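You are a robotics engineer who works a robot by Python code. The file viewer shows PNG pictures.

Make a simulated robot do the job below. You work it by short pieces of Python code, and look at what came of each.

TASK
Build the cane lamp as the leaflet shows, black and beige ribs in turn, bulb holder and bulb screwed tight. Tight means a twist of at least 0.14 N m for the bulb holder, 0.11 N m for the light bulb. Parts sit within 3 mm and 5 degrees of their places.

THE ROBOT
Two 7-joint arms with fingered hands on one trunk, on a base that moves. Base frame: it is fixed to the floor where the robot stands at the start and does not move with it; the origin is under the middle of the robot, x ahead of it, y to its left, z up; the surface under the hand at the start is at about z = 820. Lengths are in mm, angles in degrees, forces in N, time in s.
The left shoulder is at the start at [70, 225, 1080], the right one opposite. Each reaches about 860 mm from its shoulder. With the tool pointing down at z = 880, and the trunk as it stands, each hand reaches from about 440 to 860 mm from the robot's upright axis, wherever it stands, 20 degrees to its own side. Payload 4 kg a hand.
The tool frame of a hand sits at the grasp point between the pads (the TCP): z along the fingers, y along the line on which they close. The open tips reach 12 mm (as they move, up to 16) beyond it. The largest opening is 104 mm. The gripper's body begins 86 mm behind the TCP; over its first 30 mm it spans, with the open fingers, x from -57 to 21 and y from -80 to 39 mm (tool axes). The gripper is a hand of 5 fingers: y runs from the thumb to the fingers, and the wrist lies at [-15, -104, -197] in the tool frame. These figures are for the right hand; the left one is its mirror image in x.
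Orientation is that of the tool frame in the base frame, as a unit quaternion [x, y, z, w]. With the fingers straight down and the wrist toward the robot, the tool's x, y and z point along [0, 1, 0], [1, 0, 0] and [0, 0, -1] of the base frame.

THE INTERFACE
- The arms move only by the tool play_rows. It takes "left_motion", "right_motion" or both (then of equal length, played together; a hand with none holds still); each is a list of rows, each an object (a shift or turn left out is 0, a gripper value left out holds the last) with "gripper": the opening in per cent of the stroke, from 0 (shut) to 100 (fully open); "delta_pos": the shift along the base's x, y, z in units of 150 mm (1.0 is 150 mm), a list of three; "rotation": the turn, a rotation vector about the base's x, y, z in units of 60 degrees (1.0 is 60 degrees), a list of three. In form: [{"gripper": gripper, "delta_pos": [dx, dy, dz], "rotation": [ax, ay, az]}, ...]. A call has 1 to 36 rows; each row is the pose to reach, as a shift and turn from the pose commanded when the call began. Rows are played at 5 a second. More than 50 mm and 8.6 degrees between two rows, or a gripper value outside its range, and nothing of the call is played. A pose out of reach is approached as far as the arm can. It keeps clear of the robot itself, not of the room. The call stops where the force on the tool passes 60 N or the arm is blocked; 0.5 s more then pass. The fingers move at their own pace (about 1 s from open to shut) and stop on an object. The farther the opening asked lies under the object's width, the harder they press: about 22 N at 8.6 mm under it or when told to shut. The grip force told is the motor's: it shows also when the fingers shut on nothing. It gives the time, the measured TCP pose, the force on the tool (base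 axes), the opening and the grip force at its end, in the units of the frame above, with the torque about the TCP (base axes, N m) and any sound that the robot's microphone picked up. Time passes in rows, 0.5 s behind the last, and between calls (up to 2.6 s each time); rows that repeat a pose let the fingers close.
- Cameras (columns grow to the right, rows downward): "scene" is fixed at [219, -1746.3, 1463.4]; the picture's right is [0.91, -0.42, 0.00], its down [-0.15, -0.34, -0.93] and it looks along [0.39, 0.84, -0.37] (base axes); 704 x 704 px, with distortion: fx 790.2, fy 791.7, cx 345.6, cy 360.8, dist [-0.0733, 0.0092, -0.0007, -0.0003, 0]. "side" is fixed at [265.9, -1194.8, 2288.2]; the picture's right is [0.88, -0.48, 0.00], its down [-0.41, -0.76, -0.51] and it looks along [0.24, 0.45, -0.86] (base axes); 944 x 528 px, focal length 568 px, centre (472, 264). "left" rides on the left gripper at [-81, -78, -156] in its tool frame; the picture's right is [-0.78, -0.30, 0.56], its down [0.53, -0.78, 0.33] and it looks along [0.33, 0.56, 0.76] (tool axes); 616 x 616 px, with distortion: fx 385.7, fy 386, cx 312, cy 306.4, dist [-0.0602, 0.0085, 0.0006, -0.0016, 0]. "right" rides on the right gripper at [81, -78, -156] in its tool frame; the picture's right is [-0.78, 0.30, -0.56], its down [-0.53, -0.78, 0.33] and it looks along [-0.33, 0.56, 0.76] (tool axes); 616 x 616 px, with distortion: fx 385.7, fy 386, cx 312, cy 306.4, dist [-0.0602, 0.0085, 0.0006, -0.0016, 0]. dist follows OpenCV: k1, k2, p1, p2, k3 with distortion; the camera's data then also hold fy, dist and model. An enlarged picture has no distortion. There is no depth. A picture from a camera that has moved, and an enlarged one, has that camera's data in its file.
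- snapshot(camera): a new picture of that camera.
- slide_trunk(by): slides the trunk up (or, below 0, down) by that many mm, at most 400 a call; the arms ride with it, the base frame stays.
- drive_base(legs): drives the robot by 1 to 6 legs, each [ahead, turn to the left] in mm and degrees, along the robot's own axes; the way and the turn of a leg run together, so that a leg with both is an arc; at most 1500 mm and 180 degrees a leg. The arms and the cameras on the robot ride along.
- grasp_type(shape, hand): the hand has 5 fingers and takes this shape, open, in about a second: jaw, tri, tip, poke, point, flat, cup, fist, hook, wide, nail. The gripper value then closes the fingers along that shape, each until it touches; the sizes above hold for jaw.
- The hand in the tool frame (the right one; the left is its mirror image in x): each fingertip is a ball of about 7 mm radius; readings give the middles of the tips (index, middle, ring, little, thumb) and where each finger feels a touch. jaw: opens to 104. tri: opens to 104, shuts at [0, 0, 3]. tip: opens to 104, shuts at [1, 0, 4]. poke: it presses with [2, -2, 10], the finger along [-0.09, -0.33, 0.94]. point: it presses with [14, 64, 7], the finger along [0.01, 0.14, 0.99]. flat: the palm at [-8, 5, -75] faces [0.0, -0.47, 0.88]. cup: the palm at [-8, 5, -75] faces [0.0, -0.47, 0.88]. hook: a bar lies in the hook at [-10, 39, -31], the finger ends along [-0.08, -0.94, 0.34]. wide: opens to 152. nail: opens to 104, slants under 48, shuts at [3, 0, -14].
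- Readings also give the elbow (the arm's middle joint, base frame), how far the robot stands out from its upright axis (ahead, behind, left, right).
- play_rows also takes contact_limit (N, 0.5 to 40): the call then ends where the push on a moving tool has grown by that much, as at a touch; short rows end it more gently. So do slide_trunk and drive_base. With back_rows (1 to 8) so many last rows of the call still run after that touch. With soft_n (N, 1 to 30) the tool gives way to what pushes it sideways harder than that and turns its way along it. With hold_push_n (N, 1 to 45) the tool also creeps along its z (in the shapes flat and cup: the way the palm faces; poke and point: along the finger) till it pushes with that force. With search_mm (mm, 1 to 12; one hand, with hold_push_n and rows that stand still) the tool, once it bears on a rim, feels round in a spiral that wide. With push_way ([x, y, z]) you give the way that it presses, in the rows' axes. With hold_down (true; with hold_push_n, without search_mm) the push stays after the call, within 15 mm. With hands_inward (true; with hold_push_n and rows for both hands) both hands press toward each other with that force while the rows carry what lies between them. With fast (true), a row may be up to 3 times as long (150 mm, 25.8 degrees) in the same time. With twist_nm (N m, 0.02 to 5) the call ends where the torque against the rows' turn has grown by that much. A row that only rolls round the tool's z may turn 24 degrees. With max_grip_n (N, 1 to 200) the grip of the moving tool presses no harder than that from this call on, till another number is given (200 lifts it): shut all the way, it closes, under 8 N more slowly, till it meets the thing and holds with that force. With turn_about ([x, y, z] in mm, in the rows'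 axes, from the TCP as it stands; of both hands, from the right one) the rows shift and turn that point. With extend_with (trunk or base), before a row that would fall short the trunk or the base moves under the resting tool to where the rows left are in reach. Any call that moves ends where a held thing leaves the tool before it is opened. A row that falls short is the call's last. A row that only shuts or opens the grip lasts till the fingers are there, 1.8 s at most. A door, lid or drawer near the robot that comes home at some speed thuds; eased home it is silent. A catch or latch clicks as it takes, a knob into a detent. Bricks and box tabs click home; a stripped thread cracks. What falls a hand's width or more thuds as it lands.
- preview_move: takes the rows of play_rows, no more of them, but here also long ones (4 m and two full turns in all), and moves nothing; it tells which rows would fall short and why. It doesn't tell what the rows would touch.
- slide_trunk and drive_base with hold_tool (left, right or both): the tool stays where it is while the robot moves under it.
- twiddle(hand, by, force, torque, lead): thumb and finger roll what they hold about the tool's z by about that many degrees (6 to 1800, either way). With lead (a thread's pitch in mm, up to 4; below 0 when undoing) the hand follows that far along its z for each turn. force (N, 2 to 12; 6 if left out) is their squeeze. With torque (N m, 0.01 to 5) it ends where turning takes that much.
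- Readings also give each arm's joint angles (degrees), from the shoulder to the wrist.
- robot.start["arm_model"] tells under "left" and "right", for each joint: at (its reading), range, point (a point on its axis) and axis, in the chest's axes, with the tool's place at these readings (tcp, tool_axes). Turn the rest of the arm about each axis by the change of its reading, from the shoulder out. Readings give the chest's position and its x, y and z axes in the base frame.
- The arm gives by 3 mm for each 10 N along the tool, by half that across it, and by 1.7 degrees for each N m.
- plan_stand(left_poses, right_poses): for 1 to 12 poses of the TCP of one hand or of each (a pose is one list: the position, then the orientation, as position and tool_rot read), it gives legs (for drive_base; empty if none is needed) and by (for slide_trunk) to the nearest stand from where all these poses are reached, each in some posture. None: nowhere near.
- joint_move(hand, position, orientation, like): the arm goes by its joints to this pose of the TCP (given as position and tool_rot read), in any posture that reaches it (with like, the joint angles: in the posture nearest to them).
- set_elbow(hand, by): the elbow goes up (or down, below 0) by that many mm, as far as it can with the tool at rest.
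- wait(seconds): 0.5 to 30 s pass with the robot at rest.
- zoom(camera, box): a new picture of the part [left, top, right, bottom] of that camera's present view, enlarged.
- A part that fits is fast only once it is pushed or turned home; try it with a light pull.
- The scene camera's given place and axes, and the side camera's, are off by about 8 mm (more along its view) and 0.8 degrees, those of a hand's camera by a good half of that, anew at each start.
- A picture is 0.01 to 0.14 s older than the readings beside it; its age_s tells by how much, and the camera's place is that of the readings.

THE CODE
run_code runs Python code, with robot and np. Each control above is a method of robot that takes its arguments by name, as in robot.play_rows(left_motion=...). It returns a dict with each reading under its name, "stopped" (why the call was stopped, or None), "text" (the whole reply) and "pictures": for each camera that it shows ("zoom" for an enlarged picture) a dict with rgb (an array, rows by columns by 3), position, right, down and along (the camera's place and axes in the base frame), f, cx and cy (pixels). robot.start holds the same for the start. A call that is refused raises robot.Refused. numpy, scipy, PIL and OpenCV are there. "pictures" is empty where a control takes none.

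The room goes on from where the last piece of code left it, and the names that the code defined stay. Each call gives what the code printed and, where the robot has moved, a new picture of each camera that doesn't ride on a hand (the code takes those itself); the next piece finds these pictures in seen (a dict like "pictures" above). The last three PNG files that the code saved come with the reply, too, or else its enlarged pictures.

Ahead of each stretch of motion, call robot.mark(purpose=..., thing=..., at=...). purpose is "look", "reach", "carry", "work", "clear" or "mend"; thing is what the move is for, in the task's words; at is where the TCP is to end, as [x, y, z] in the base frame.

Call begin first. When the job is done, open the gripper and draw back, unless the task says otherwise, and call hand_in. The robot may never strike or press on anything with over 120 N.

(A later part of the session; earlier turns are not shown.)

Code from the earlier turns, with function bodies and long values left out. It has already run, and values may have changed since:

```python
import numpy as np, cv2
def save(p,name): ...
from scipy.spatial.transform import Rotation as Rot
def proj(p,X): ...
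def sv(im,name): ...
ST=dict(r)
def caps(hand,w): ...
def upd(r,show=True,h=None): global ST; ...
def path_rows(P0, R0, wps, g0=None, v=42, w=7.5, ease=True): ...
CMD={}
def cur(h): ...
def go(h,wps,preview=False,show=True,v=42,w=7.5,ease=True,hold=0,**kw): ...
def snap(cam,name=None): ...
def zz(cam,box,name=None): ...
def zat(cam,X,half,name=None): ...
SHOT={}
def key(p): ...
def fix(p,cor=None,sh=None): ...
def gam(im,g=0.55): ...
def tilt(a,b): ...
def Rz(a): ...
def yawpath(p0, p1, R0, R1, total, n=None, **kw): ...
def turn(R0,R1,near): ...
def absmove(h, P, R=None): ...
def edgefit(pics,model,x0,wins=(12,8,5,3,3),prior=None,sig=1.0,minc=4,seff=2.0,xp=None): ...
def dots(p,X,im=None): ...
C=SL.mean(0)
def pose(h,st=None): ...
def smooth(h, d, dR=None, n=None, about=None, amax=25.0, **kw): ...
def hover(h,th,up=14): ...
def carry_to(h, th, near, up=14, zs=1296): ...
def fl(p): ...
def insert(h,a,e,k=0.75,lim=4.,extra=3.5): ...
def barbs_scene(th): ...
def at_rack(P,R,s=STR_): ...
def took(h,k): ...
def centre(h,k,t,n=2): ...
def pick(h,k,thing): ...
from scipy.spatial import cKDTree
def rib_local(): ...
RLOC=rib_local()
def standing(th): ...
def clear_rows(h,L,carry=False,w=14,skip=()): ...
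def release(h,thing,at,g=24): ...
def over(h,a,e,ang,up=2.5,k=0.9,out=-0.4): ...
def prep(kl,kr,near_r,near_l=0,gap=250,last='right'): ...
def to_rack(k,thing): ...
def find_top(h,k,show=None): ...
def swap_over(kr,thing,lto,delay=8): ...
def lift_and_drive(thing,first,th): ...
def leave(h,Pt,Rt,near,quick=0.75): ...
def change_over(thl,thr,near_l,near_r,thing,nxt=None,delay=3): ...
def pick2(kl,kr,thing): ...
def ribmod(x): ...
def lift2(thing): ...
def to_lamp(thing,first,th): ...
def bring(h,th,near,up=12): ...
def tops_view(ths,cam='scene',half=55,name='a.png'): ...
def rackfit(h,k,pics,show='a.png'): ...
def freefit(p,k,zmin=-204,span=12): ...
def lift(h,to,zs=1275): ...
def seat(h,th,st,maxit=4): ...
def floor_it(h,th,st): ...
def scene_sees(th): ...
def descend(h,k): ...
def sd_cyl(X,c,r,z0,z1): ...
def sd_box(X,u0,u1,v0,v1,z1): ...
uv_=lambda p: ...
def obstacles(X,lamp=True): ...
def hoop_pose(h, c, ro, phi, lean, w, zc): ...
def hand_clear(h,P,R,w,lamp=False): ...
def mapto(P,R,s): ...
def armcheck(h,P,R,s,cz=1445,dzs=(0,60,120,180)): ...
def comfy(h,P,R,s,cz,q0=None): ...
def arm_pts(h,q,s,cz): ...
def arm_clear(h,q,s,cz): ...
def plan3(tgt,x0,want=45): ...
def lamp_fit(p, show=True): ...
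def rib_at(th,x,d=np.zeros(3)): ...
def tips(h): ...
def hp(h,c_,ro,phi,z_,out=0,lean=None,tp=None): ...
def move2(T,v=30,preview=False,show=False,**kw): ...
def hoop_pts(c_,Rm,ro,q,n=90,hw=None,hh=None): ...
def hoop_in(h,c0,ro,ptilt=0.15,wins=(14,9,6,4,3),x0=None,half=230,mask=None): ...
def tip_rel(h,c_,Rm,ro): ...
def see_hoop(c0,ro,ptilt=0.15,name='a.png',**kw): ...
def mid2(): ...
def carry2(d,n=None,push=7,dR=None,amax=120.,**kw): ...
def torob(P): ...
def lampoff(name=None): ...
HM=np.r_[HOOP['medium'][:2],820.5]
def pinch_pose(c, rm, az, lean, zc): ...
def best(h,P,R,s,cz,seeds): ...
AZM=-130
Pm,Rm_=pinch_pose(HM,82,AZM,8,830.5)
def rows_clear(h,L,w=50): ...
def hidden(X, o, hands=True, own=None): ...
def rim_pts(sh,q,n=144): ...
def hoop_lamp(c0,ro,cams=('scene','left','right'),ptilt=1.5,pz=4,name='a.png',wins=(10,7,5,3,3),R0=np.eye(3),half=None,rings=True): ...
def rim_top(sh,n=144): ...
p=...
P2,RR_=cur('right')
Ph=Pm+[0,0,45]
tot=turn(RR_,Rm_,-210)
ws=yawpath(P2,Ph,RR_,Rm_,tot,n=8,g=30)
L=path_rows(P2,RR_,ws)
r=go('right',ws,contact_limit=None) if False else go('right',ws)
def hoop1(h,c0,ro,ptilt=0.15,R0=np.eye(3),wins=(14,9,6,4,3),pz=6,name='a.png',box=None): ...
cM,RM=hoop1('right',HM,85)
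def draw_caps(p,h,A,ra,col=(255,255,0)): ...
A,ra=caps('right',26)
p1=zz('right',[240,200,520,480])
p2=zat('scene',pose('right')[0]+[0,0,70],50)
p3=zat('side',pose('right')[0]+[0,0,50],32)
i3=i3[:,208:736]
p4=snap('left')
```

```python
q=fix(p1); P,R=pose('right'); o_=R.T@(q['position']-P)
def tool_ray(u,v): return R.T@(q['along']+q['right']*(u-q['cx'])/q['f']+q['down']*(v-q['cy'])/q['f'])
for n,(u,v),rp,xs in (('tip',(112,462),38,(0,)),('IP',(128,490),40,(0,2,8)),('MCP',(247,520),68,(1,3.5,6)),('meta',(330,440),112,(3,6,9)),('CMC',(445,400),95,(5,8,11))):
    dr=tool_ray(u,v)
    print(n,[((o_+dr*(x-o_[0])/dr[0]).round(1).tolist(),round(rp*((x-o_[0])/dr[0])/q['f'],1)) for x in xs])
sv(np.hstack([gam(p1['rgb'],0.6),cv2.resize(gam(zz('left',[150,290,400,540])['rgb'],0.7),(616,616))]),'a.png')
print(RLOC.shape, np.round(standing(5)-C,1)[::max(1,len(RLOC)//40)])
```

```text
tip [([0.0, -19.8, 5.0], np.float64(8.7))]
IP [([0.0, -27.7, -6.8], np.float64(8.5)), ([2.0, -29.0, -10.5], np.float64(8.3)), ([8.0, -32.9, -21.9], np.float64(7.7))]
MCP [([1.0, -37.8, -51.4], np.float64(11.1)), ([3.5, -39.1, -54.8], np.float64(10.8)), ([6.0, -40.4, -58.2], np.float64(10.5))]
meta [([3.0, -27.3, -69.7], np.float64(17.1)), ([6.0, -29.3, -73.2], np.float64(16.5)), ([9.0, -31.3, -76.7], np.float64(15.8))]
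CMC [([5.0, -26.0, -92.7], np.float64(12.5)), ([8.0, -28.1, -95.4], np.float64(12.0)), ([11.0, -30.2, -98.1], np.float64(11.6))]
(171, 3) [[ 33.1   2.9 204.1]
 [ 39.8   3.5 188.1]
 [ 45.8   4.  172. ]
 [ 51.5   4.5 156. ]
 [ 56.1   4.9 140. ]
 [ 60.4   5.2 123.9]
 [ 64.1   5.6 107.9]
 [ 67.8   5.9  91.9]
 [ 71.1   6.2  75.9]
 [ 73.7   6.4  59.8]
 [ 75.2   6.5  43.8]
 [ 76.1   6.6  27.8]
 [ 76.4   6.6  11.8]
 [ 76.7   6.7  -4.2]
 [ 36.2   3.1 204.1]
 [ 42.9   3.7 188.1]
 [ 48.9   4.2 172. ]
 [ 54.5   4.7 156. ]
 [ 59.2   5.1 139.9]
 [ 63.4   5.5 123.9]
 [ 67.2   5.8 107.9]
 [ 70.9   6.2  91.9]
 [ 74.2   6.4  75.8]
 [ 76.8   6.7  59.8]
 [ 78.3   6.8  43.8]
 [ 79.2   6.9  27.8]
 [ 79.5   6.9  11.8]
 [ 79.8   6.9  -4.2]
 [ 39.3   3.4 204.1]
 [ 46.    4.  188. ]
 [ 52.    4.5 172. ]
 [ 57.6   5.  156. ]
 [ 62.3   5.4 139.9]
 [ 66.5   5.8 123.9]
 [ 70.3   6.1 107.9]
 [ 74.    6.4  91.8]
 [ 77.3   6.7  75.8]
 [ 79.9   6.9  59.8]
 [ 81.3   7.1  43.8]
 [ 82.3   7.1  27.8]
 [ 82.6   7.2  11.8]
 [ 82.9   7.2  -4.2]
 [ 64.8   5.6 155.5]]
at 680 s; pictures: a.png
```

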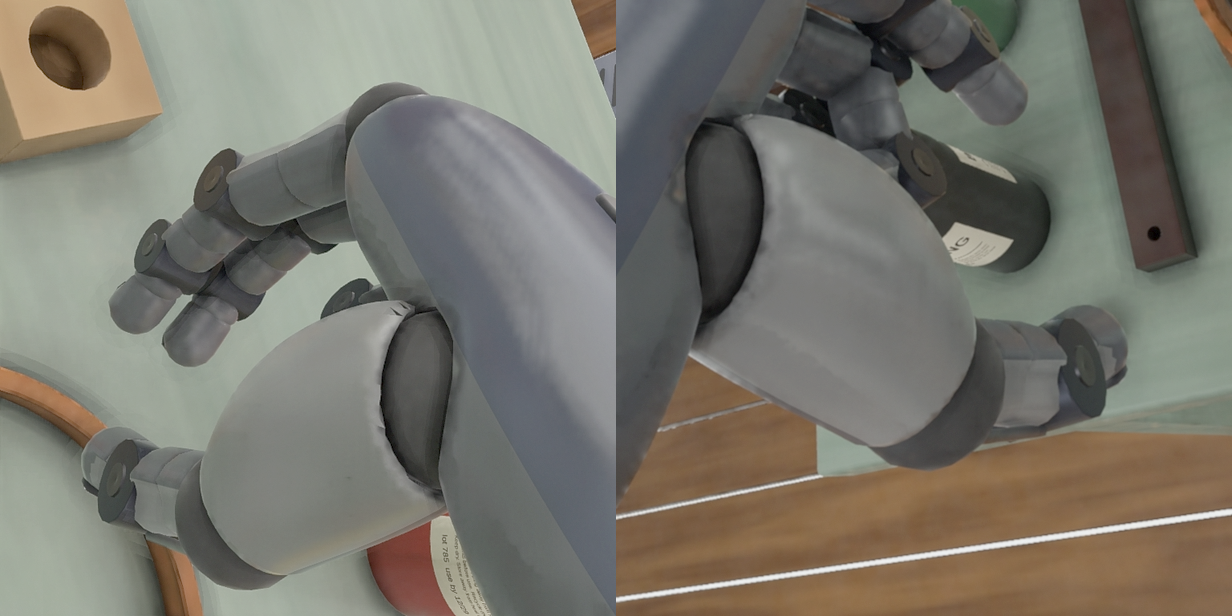

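```python
def thumb(a):
    k=a-20; Cc=[((0,-a,3.5),(1.5,-29-0.9*k,-14),7.5,8.5),((1.5,-29-0.9*k,-14),(2,-38-0.5*k,-52),8.5,8.5),((2,-38-0.5*k,-52),(5,-29-0.3*k,-72),11,16.5),((5,-29-0.3*k,-72),(7,-28,-95),16.5,14)]
    X=[];r_=[]
    for p0,p1_,r0,r1 in Cc:
        for t in np.linspace(0,1,8): X.append(np.array(p0)*(1-t)+np.array(p1_)*t); r_.append(r0*(1-t)+r1*t)
    return np.array(X),np.array(r_)
# dense rib surface
zs=np.array([204.1,188.1,172,156,140,123.9,107.9,91.9,75.9,59.8,43.8,27.8,11.8]); rc=np.array([36.3,43,49.1,54.7,59.4,63.6,67.5,71.2,74.5,77.1,78.6,79.5,79.8])
SURF=[]
for th in range(5,360,30):
    for z in np.arange(30,207.1,1.5):
        r0=np.interp(z,zs[::-1],rc[::-1])-(1.0 if z>204 else 0); pts=[(r0+dr,t) for dr in np.linspace(-6.3,6.3,9) for t in (-3.15,3.15)]+[(r0+6.3,0)]
        for zb,rb in ((1013,68.8),(958.5,82.9)):
            if zb-12<z+C[2]<=zb: pts+=[(rb-k_-max(0,(zb-4-z-C[2]))*1.0,t) for k_ in (0,2,4,6) for t in (-3.15,0,3.15)]
        SURF+=[C+Rz(th)@[a_,b_,z] for a_,b_ in pts]
SURFT=cKDTree(np.array(SURF))
for nm,rm,zb in (('medium',82,959),('small',69,1013.5)):
  for lean in (4,8,12,15,20):
    out=[]
    for a in (9.5,12.5):
        bestc=None
        for daz in (-3,-2,-1,0,1):
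            m=1e9
            for dz in range(0,100,4):
                P,R=pinch_pose(C,rm,-100+daz,lean,zb+10.5+dz); X,r_=thumb(a); dd=SURFT.query(P+X@R.T)[0]-r_
                if dd.min()<m: m=dd.min(); wh=(dz,int(dd.argmin()))
            if bestc is None or m>bestc[0]: bestc=(round(m,1),daz,wh)
        out.append(bestc)
    print(nm,lean,out)
```

```text
medium 4 [(np.float64(-1.8), -3, (0, 20)), (np.float64(-2.5), -3, (0, 20))]
medium 8 [(np.float64(0.4), -2, (0, 17)), (np.float64(-0.4), -2, (0, 18))]
medium 12 [(np.float64(2.8), -2, (0, 16)), (np.float64(2.0), -2, (0, 16))]
medium 15 [(np.float64(5.0), -2, (0, 11)), (np.float64(4.1), -2, (0, 16))]
medium 20 [(np.float64(6.0), -1, (0, 11)), (np.float64(5.4), -1, (12, 9))]
small 4 [(np.float64(0.6), -2, (0, 11)), (np.float64(-0.4), -2, (0, 11))]
small 8 [(np.float64(1.7), -2, (0, 7)), (np.float64(0.9), -2, (0, 9))]
small 12 [(np.float64(2.5), -2, (0, 7)), (np.float64(1.4), -2, (0, 7))]
small 15 [(np.float64(3.1), -2, (0, 6)), (np.float64(1.9), -2, (0, 6))]
small 20 [(np.float64(4.3), -1, (0, 0)), (np.float64(3.0), -1, (0, 7))]
at 680 s; pictures: none, as the robot has not moved
```

```python
LM=12
def pinch_at(c,rm,az,lean,hf,a=14):
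    # outer fingertips' middles at height hf above c[2]
    P,R=pinch_pose(c,rm,az,lean,0); f=np.array([0,a,4.2]); P[2]=c[2]+hf-(R@f)[2]; return P,R
Pt,Rt=pinch_at(cM,82,AZM,LM,10.5); print(Pt)
w=absmove('right',Pt,Rt); P0,R0=cur('right')
r=go('right',[dict(p=w['p']+[0,0,20],R=w['R'],g=13,v=12,blend=8),dict(p=w['p'],R=w['R'],g=13,v=6)])
print(ST['right_fingertips'])
cM,RM=hoop1('right',cM,85,name=None)
p=zat('scene',pose('right')[0]+[0,0,10],20); p1=zat('right',pose('right')[0],70); sv(np.hstack([cv2.resize(gam(p['rgb'],0.6),(616,616)),gam(p1['rgb'],0.6)]),'a.png')
```

```text
[ 757.83 -246.45  837.16]
time: 681.7 | right_position: [759.3, -247.5, 837.4] | right_tool_rot: [0.935, -0.339, 0.036, -0.101] | right_wrist_force: [-0.7, -0.1, 0.0] | right_moment: [0.0, -0.03, 0.0] | right_grip_width: 12.8 | right_grasp_force: 0.0 | right_joint angles: [34.8, 74.8, -83.8, 100.6, -100.3, 67.5, 32.1] | right joints allow a turn about the tool's z of: [240.0, -90.0] | robot x, y, heading: [254.2, -223.9, 55.8]
[[9.2, 14.3, 3.7], [-8.2, 13.5, 2.8], [-25.3, -6.6, -55.6], [-36.4, -8.1, -62.0], [0.5, -14.2, 2.2]]
Traceback (most recent call last):
  File "code214", line 9, in <module>
    cM,RM=hoop1('right',cM,85,name=None)
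          ~~~~~^^^^^^^^^^^^^^^^^^^^^^^^^
  File "code210", line 5, in hoop1
    p=zz(h,box or [0,116,500,616]); SHOT.pop(key(p),None); q=fix(p); c0=np.array(c0,float)
  File "code22", line 69, in zz
    p=z(cam,[int(round(b)) for b in box],name); p['cam']=cam; return p
TypeError: 'numpy.float64' object is not callable
at 682 s; pictures: scene, side
```

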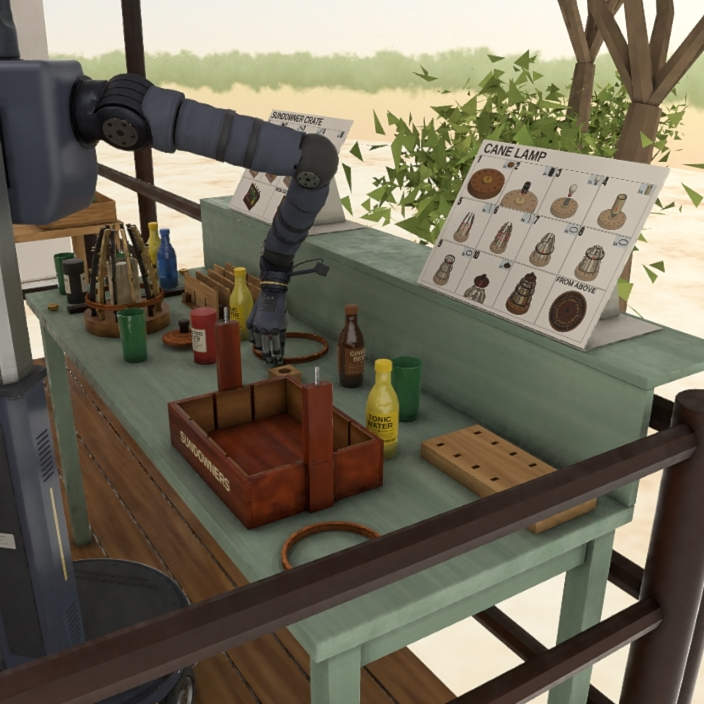

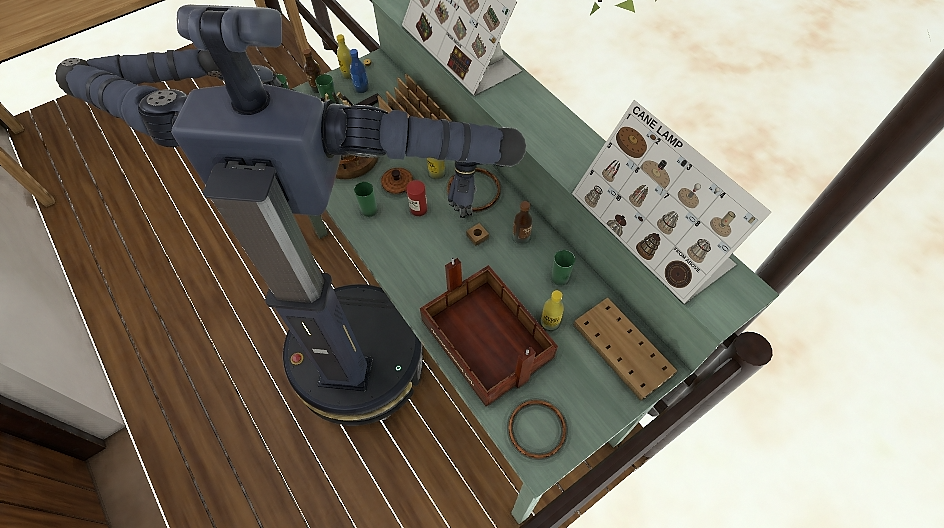

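```python
def zz(cam,box,name=None):
    p=robot.zoom(camera=cam,box=[int(round(b)) for b in box])['pictures']['zoom']; p['cam']=cam
    if name: save(p,name)
    return p
z=zz
cM,RM=hoop1('right',cM,85,name=None)
p=zat('scene',pose('right')[0]+[0,0,10],20); p1=zat('right',pose('right')[0],70); sv(np.hstack([cv2.resize(gam(p['rgb'],0.6),(616,616)),gam(p1['rgb'],0.6)]),'a.png')
```

```text
hoop [ 812.32 -183.29  820.16] tilt [ 0.   -0.02] {'n': 145, 'med': 0.26, 'inl': 0.98} | idx,mid,thumb (dr,height,az) [[14.7, 10.5, 236.1], [13.9, 11.6, 225.7], [-13.3, 18.1, 231.2]]
at 682 s; pictures: a.png
```

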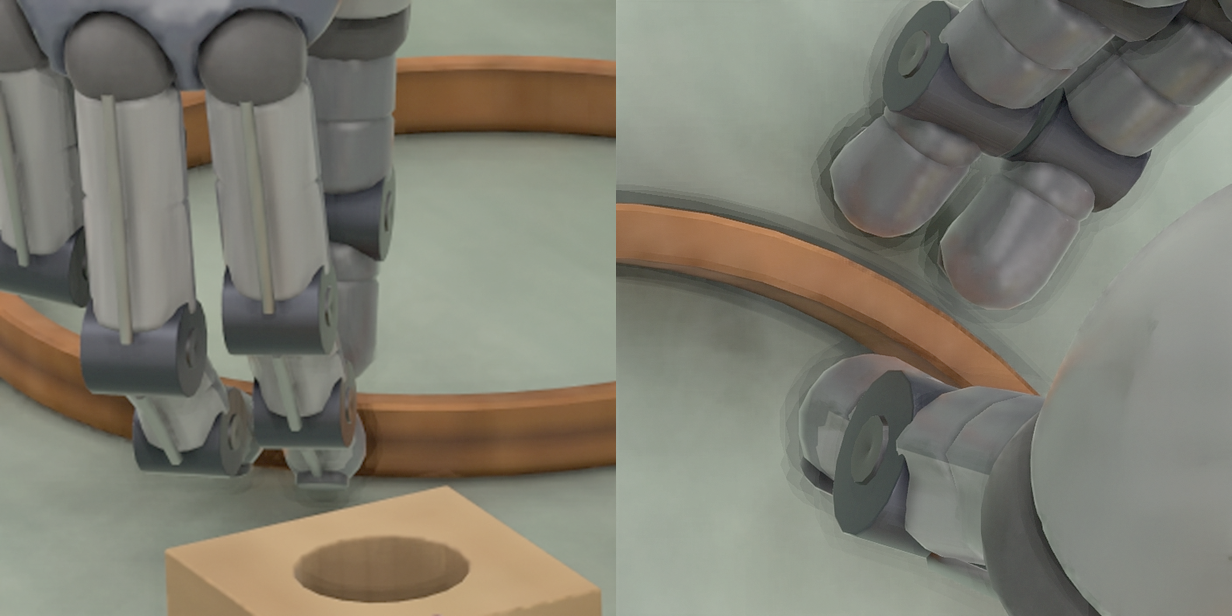

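```python
rows=[{'delta_pos':[0,0,-1.2/150]},{'delta_pos':[0,0,-2.0/150]},{'delta_pos':[0,0,-2.0/150]},{'delta_pos':[0,0,-2.0/150]},{'delta_pos':[0,0,-2.0/150],'gripper':0}]
r=robot.play_rows(right_motion=rows,hold_push_n=2,push_way=[0,0,-1],max_grip_n=7); CMD.pop('right',None); upd(r,True,'right'); print(ST['right_fingertips'])
cM,RM=hoop1('right',cM,85,ptilt=2,name=None)
p=zat('scene',pose('right')[0]+[30,30,10],48); p1=zat('right',pose('right')[0],70); sv(np.hstack([cv2.resize(gam(p['rgb'],0.6),(616,616)),gam(p1['rgb'],0.6)]),'a.png')
```

```text
time: 683.6 | right_position: [759.0, -247.5, 834.0] | right_tool_rot: [0.934, -0.339, 0.037, -0.101] | right_wrist_force: [0.3, -0.6, 0.1] | right_mean force: [-0.26, 0.08, 1.52] | right_moment: [-0.05, 0.02, -0.03] | right_grip_width: 2.9 | right_grasp_force: 4.9 | right_touch: [[7.2, 4.7, 5.5], [-8.6, 2.2, 5.3], -, -, [0.0, -2.8, 2.0]] | right_joint angles: [34.5, 74.5, -83.9, 100.1, -100.5, 67.1, 32.0] | right joints allow a turn about the tool's z of: [240.0, -90.0] | robot x, y, heading: [254.2, -223.9, 55.8]
[[8.1, 8.2, 3.6], [-9.0, 7.1, 4.8], [-25.2, -7.1, -57.9], [-35.4, -8.9, -62.8], [-0.4, -9.6, 2.8]]
hoop [ 811.24 -184.31  820.33] tilt [-0.05 -0.25] {'n': 143, 'med': 0.35, 'inl': 0.98} | idx,mid,thumb (dr,height,az) [[8.7, 8.1, 235.7], [7.3, 7.2, 224.8], [-9.0, 12.7, 230.4]]
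at 684 s; pictures: scene, side, a.png
```

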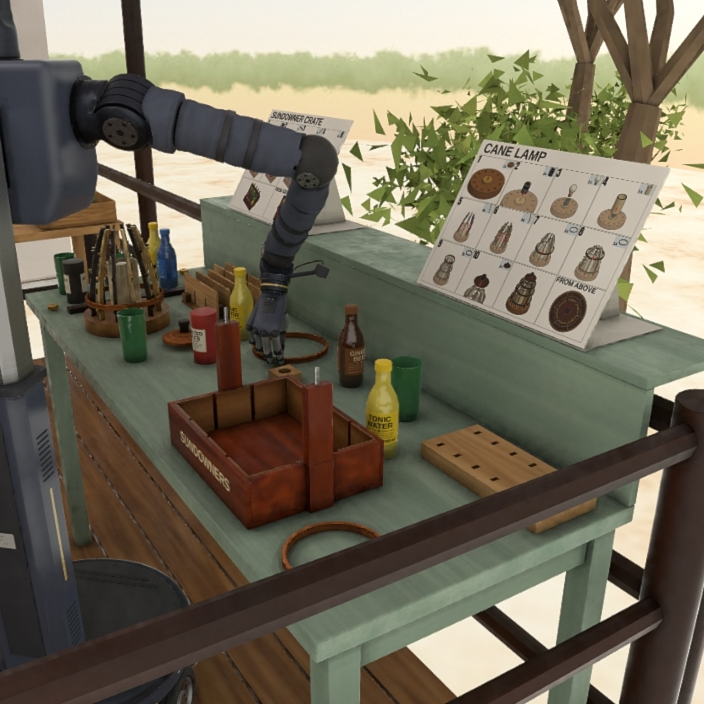

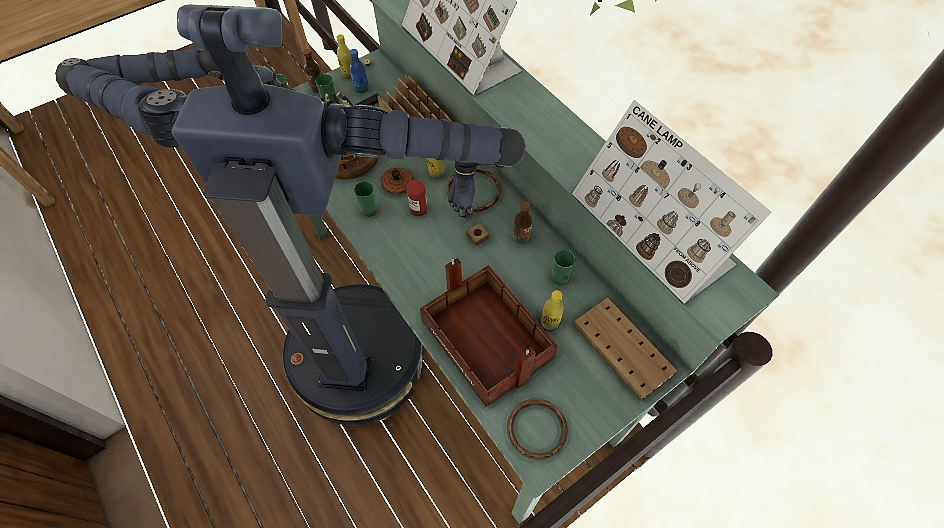

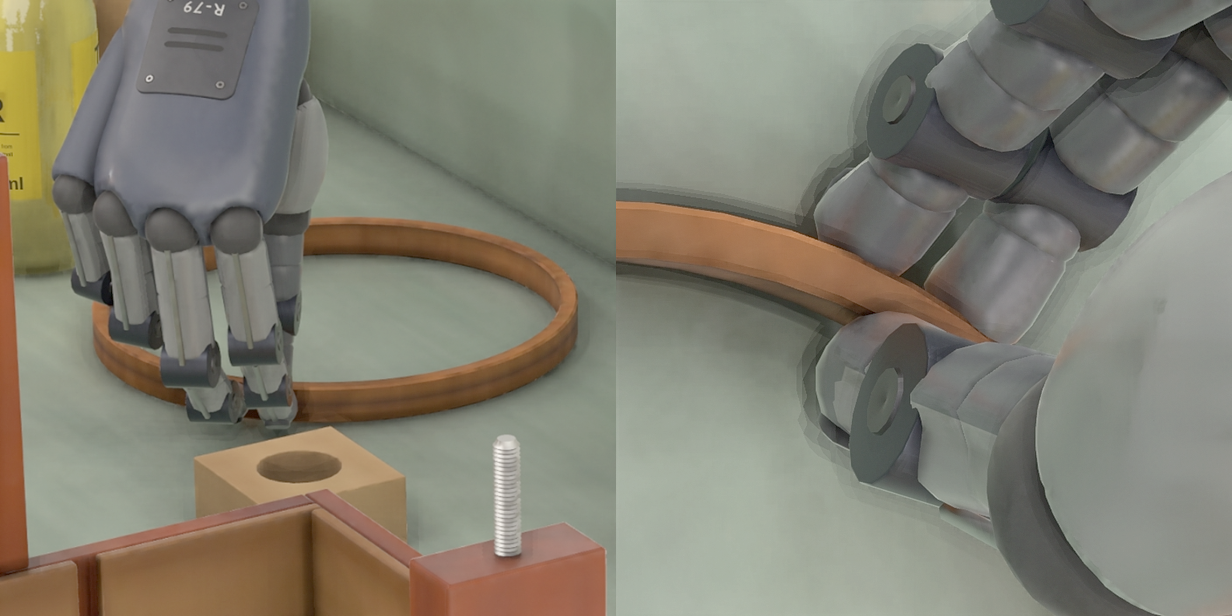

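```python
def inhand(h,c_,Rm): P,R=pose(h); return R.T@(c_-P),R.T@Rm
def held(h): P,R=pose(h); return P+R@HIN[0],R@HIN[1]
HIN=inhand('right',cM,RM)
robot.mark(purpose='carry',thing='medium hoop',at=fl(pinch_at(np.r_[C[:2],959],82,-102,12,8)[0]))
r=smooth('right',[-3,-3,30],amax=120); upd(r,True,'right')
c0,R0=held('right'); cM,RM=hoop1('right',c0,85,ptilt=5,R0=R0,wins=(20,14,9,6,4,3),name=None); print('expected',c0)
H2=inhand('right',cM,RM); print('in hand',H2[0],HIN[0],np.degrees(Rot.from_matrix(H2[1]@HIN[1].T).as_rotvec()))
p=zat('scene',pose('right')[0]+[30,30,0],48); p1=zat('right',pose('right')[0],70); sv(np.hstack([cv2.resize(dots(p,hoop_pts(cM,RM,85,fix(p))[0],gam(p['rgb'],0.6)),(616,616)),gam(p1['rgb'],0.6)]),'a.png')
```

```text
STOPPED stopped in row 7 (right hand): the held thing left the tool; the commanded pose is now the measured one
time: 685.8 | right_position: [755.6, -249.9, 861.9] | right_tool_rot: [0.934, -0.339, 0.037, -0.102] | right_wrist_force: [0.3, 0.0, 0.5] | right_moment: [0.0, 0.02, 0.01] | right_grip_width: 0.0 | right_grasp_force: 7.2 | right_joint angles: [35.6, 78.3, -82.7, 105.5, -99.8, 69.4, 33.4] | right joints allow a turn about the tool's z of: [230.0, -90.0] | robot x, y, heading: [254.2, -223.9, 55.8] | stopped in row 7 (right hand): the held thing left the tool; the commanded pose is now the measured one
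STOPPED: stopped in row 7 (right hand): the held thing left the tool; the commanded pose is now the measured one
hoop [ 812.63 -186.55  830.53] tilt [0.45 0.27] {'n': 131, 'med': 0.48, 'inl': 0.91} | idx,mid,thumb (dr,height,az) [[6.0, 27.0, 233.4], [7.3, 26.0, 221.6], [-2.9, 29.3, 227.6]]
expected [ 807.54 -185.13  848.27]
in hand [  3.98 -76.67  48.36] [ -0.84 -78.37  30.56] [-0.11 -0.75  0.16]
at 686 s; pictures: scene, side, a.png
```

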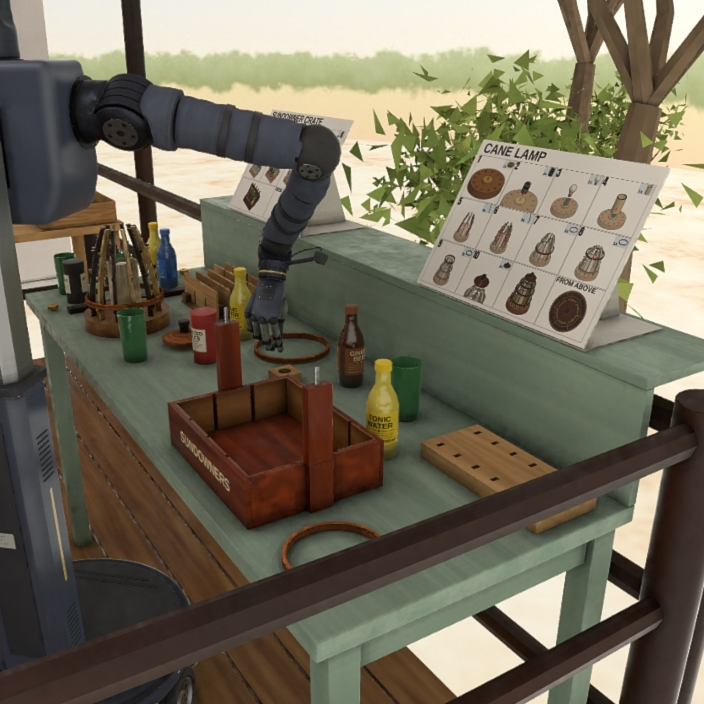

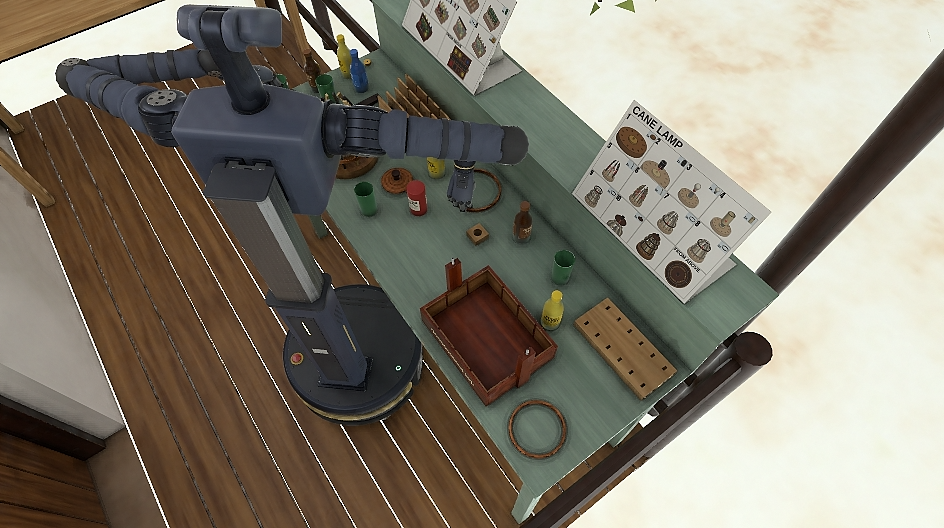

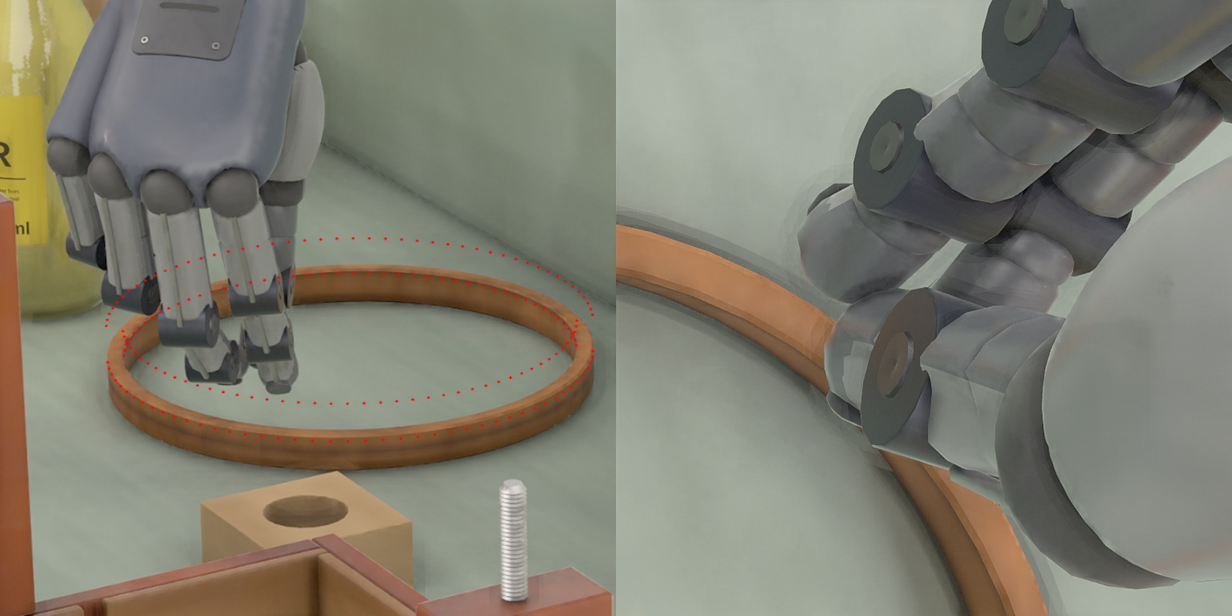

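```python
cM,RM=hoop1('right',[811.2,-184.3,820.3],85,name='a.png')
for lean in (2,4,6,8,10):
    out=[]
    for dz0 in (0,5,10,15,20):
        bestc=None
        for daz in (-4,-3,-2,-1,0):
            P,R=pinch_at(np.r_[C[:2],959+dz0],82,-100+daz,lean,7.7,a=8); X,r_=thumb(9.5); dd=SURFT.query(P+X@R.T)[0]-r_
            if bestc is None or dd.min()>bestc[0]: bestc=(round(float(dd.min()),1),daz)
        out.append(bestc)
    print(lean,out)
```

```text
hoop [ 812.61 -186.68  818.73] tilt [-0.01 -0.02] {'n': 173, 'med': 0.26, 'inl': 0.95} | idx,mid,thumb (dr,height,az) [[6.0, 38.5, 233.7], [7.3, 37.6, 221.8], [-2.9, 40.9, 227.9]]
2 [(-2.9, -4), (-2.7, -4), (-2.2, -3), (-1.6, -3), (-1.4, -3)]
4 [(-2.0, -3), (-1.3, -3), (-1.1, -3), (-0.7, -2), (0.0, -2)]
6 [(-0.8, -3), (-0.6, -2), (0.0, -2), (0.7, -2), (1.4, -2)]
8 [(0.3, -2), (0.8, -2), (1.4, -2), (2.2, -2), (3.1, -2)]
10 [(1.5, -2), (2.1, -2), (2.8, -2), (3.7, -2), (4.6, -2)]
at 686 s; pictures: a.png
```

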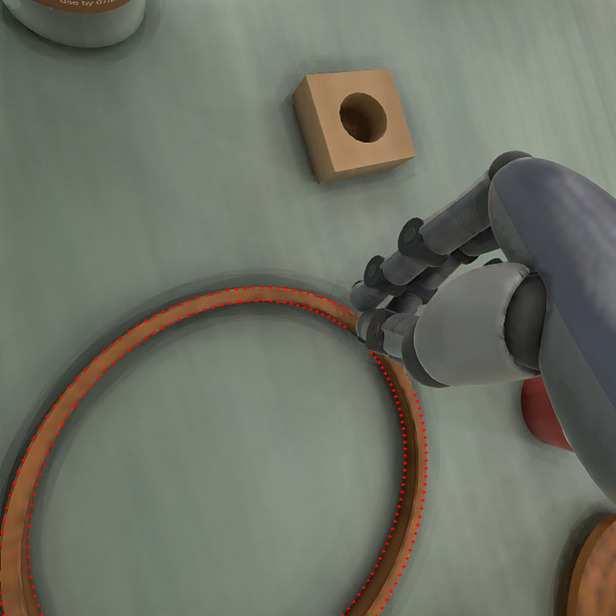

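```python
LM=6; cM[2]=819.4
Pt,Rt=pinch_at(cM,82,AZM,LM,10.0); print(Pt)
robot.mark(purpose='mend',thing='medium hoop',at=fl(Pt))
w=absmove('right',Pt,Rt)
r=go('right',[dict(p=w['p']+[0,0,16],R=w['R'],g=14,v=4,blend=5),dict(p=w['p'],R=w['R'],g=14,v=5)])
print(ST['right_fingertips'])
cM,RM=hoop1('right',cM,85,name=None)
p=zat('scene',pose('right')[0]+[0,0,10],20); p1=zat('right',pose('right')[0],70); sv(np.hstack([cv2.resize(gam(p['rgb'],0.6),(616,616)),gam(p1['rgb'],0.6)]),'a.png')
```

```text
[ 759.67 -249.77  835.04]
time: 687.8 | right_position: [761.5, -251.8, 836.8] | right_tool_rot: [0.939, -0.341, 0.017, -0.048] | right_wrist_force: [-0.2, 0.2, -0.2] | right_moment: [-0.01, 0.02, 0.04] | right_grip_width: 15.4 | right_grasp_force: 0.0 | right_joint angles: [35.8, 71.9, -82.8, 95.4, -95.8, 74.6, 28.3] | right joints allow a turn about the tool's z of: [120.0, -100.0] | robot x, y, heading: [254.2, -223.9, 55.8]
[[8.7, 13.6, 4.6], [-9.7, 13.9, 3.9], [-24.6, -7.5, -55.7], [-36.6, -8.4, -62.5], [0.4, -15.4, 2.4]]
hoop [ 812.74 -188.13  818.93] tilt [-0.01 -0.01] {'n': 136, 'med': 0.3, 'inl': 0.97} | idx,mid,thumb (dr,height,az) [[13.7, 11.4, 235.8], [14.0, 12.1, 224.8], [-15.4, 16.6, 231.1]]
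at 688 s; pictures: scene, side, a.png
```

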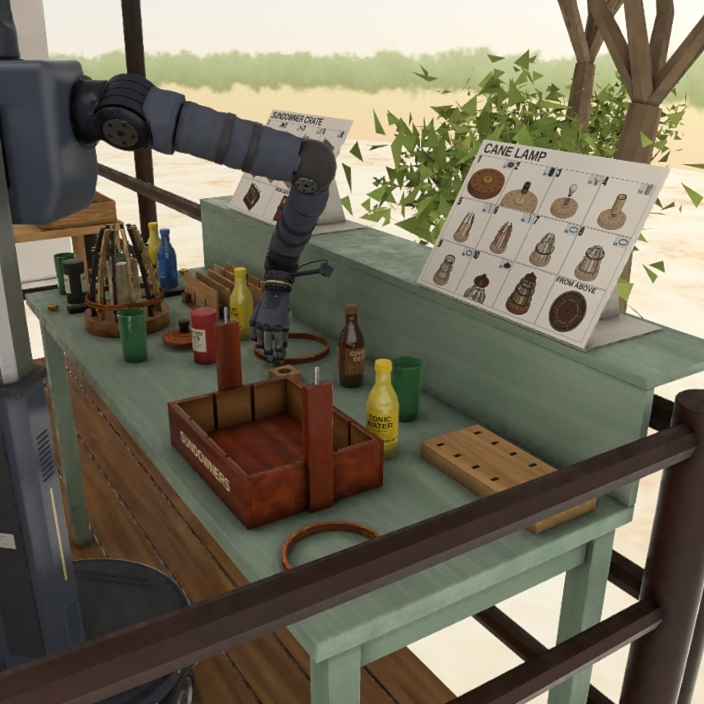

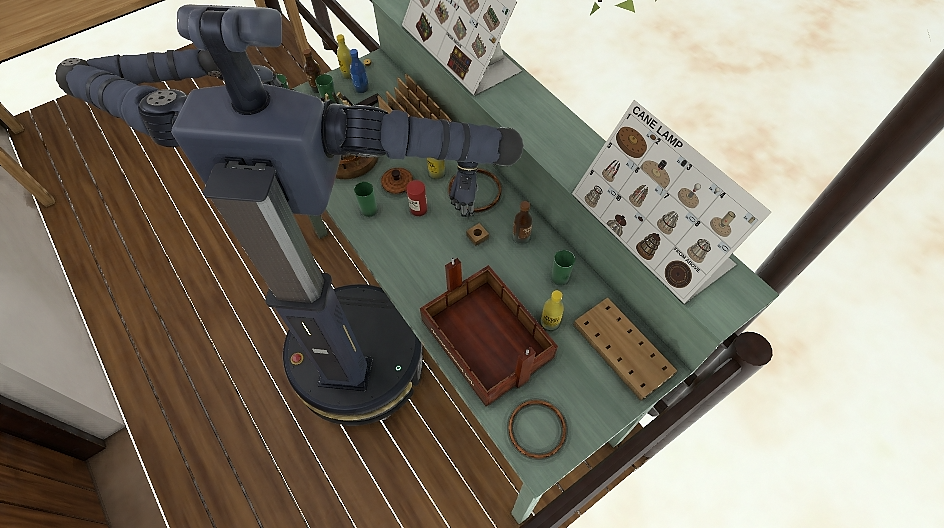

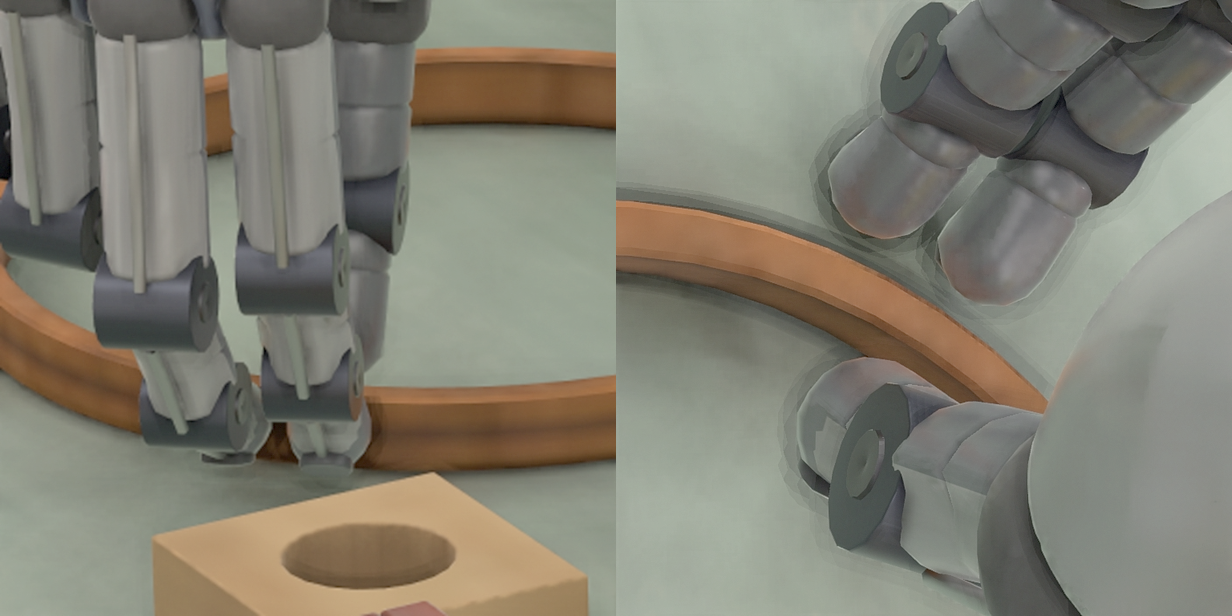

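```python
rows=[{'delta_pos':[0,0,-2.0/150]},{'delta_pos':[0,0,-3.5/150]}]+[{'delta_pos':[0,0,-3.8/150]}]*3+[{'delta_pos':[0,0,-3.8/150],'gripper':0}]*2
r=robot.play_rows(right_motion=rows,hold_push_n=3,push_way=[0,0,-1],max_grip_n=16); CMD.pop('right',None); upd(r,True,'right'); print(ST['right_fingertips'])
cM,RM=hoop1('right',cM,85,ptilt=2,name=None)
p=zat('scene',pose('right')[0]+[30,30,10],48); p1=zat('right',pose('right')[0],70); sv(np.hstack([cv2.resize(gam(p['rgb'],0.6),(616,616)),gam(p1['rgb'],0.6)]),'a.png')
```

```text
time: 690.1 | right_position: [760.6, -250.9, 832.9] | right_tool_rot: [0.939, -0.34, 0.017, -0.047] | right_wrist_force: [0.0, 0.1, 2.1] | right_mean force: [-0.49, -0.79, 3.22] | right_moment: [-0.01, -0.01, -0.02] | right_grip_width: 0.1 | right_grasp_force: 15.7 | right_touch: [[8.7, 0.5, 5.1], [-6.7, 1.5, 4.2], -, -, [-0.2, -4.4, 2.3]] | right_joint angles: [35.5, 71.3, -82.9, 94.6, -96.0, 74.3, 28.2] | right joints allow a turn about the tool's z of: [120.0, -100.0] | robot x, y, heading: [254.2, -223.9, 55.8]
[[9.0, 5.2, 3.8], [-8.4, 5.1, 3.8], [-25.7, -6.4, -58.6], [-36.5, -8.4, -65.2], [0.6, -8.9, 2.6]]
hoop [ 816.24 -186.68  823.72] tilt [ 1.97 -1.52] {'n': 125, 'med': 0.25, 'inl': 0.99} | idx,mid,thumb (dr,height,az) [[6.8, 7.4, 234.5], [7.1, 7.4, 223.3], [-7.4, 9.4, 228.9]]
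at 690 s; pictures: scene, side, a.png
```

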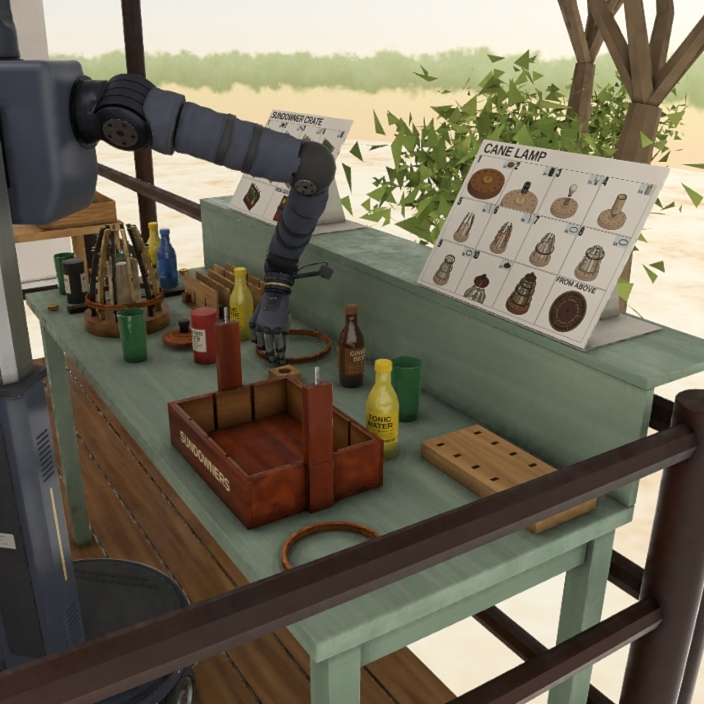

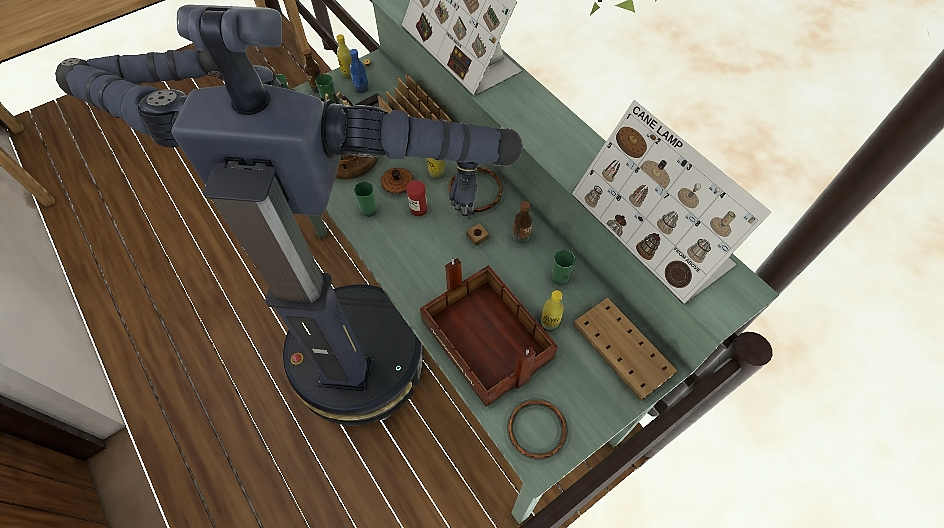

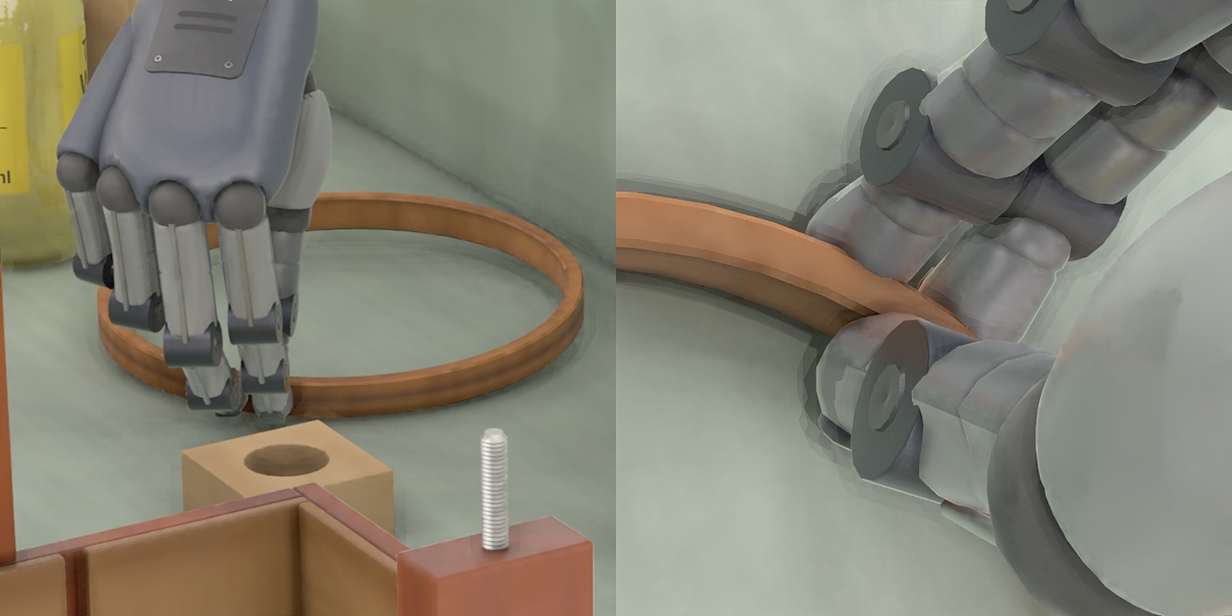

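```python
HIN=inhand('right',cM,RM)
robot.mark(purpose='carry',thing='medium hoop',at=fl(pinch_at(np.r_[C[:2],959],82,-102,5,8)[0]))
r=smooth('right',[-6,-5,40],amax=120); upd(r,True,'right'); print(ST['right_fingertips'])
def recheck(ro,h='right',name='a.png'):
    global HIN
    c0,R0=held(h); c_,Rm=hoop1(h,c0,ro,ptilt=5,R0=R0,wins=(16,12,9,6,4,3),name=None,pz=10)
    H2=inhand(h,c_,Rm); n_=H2[1][:,2]; print('in hand',H2[0].round(2),'was',HIN[0].round(2),'lean',np.degrees(np.arctan2(-n_[1],-n_[2])).round(2),'roll',np.degrees(np.arctan2(n_[0],-n_[2])).round(2)); HIN=H2
    if name:
        p=zat('scene',c_,55); p1=zat(h,pose(h)[0],70); sv(np.hstack([cv2.resize(dots(p,hoop_pts(c_,Rm,ro,fix(p))[0],gam(p['rgb'],0.6)),(616,616)),gam(p1['rgb'],0.6)]),name)
    return c_,Rm
cM,RM=recheck(85)
```

```text
time: 692.1 | right_position: [755.4, -254.8, 871.8] | right_tool_rot: [0.939, -0.341, 0.017, -0.048] | right_wrist_force: [0.5, -0.7, 0.3] | right_moment: [0.02, 0.01, 0.0] | right_grip_width: 0.1 | right_grasp_force: 15.9 | right_touch: [[9.2, -0.2, 3.4], [-7.2, 0.5, 3.6], -, -, [1.1, -4.0, 3.8]] | right_joint angles: [36.9, 76.7, -81.4, 102.6, -95.1, 77.1, 30.6] | right joints allow a turn about the tool's z of: [120.0, -100.0] | robot x, y, heading: [254.2, -223.9, 55.8]
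[[9.5, 4.2, 3.7], [-7.4, 5.0, 3.5], [-25.3, -4.5, -65.2], [-37.1, -4.6, -71.1], [0.6, -8.9, 2.6]]
hoop [ 807.41 -188.51  865.04] tilt [ 1.86 -2.7 ] {'n': 133, 'med': 0.25, 'inl': 0.99} | idx,mid,thumb (dr,height,az) [[6.8, 8.3, 237.2], [7.1, 8.7, 226.3], [-6.9, 10.1, 231.8]]
in hand [ -1.43 -83.4   16.44] was [  2.28 -82.84  16.47] lean 2.8 roll -1.02
at 692 s; pictures: scene, side, a.png
```

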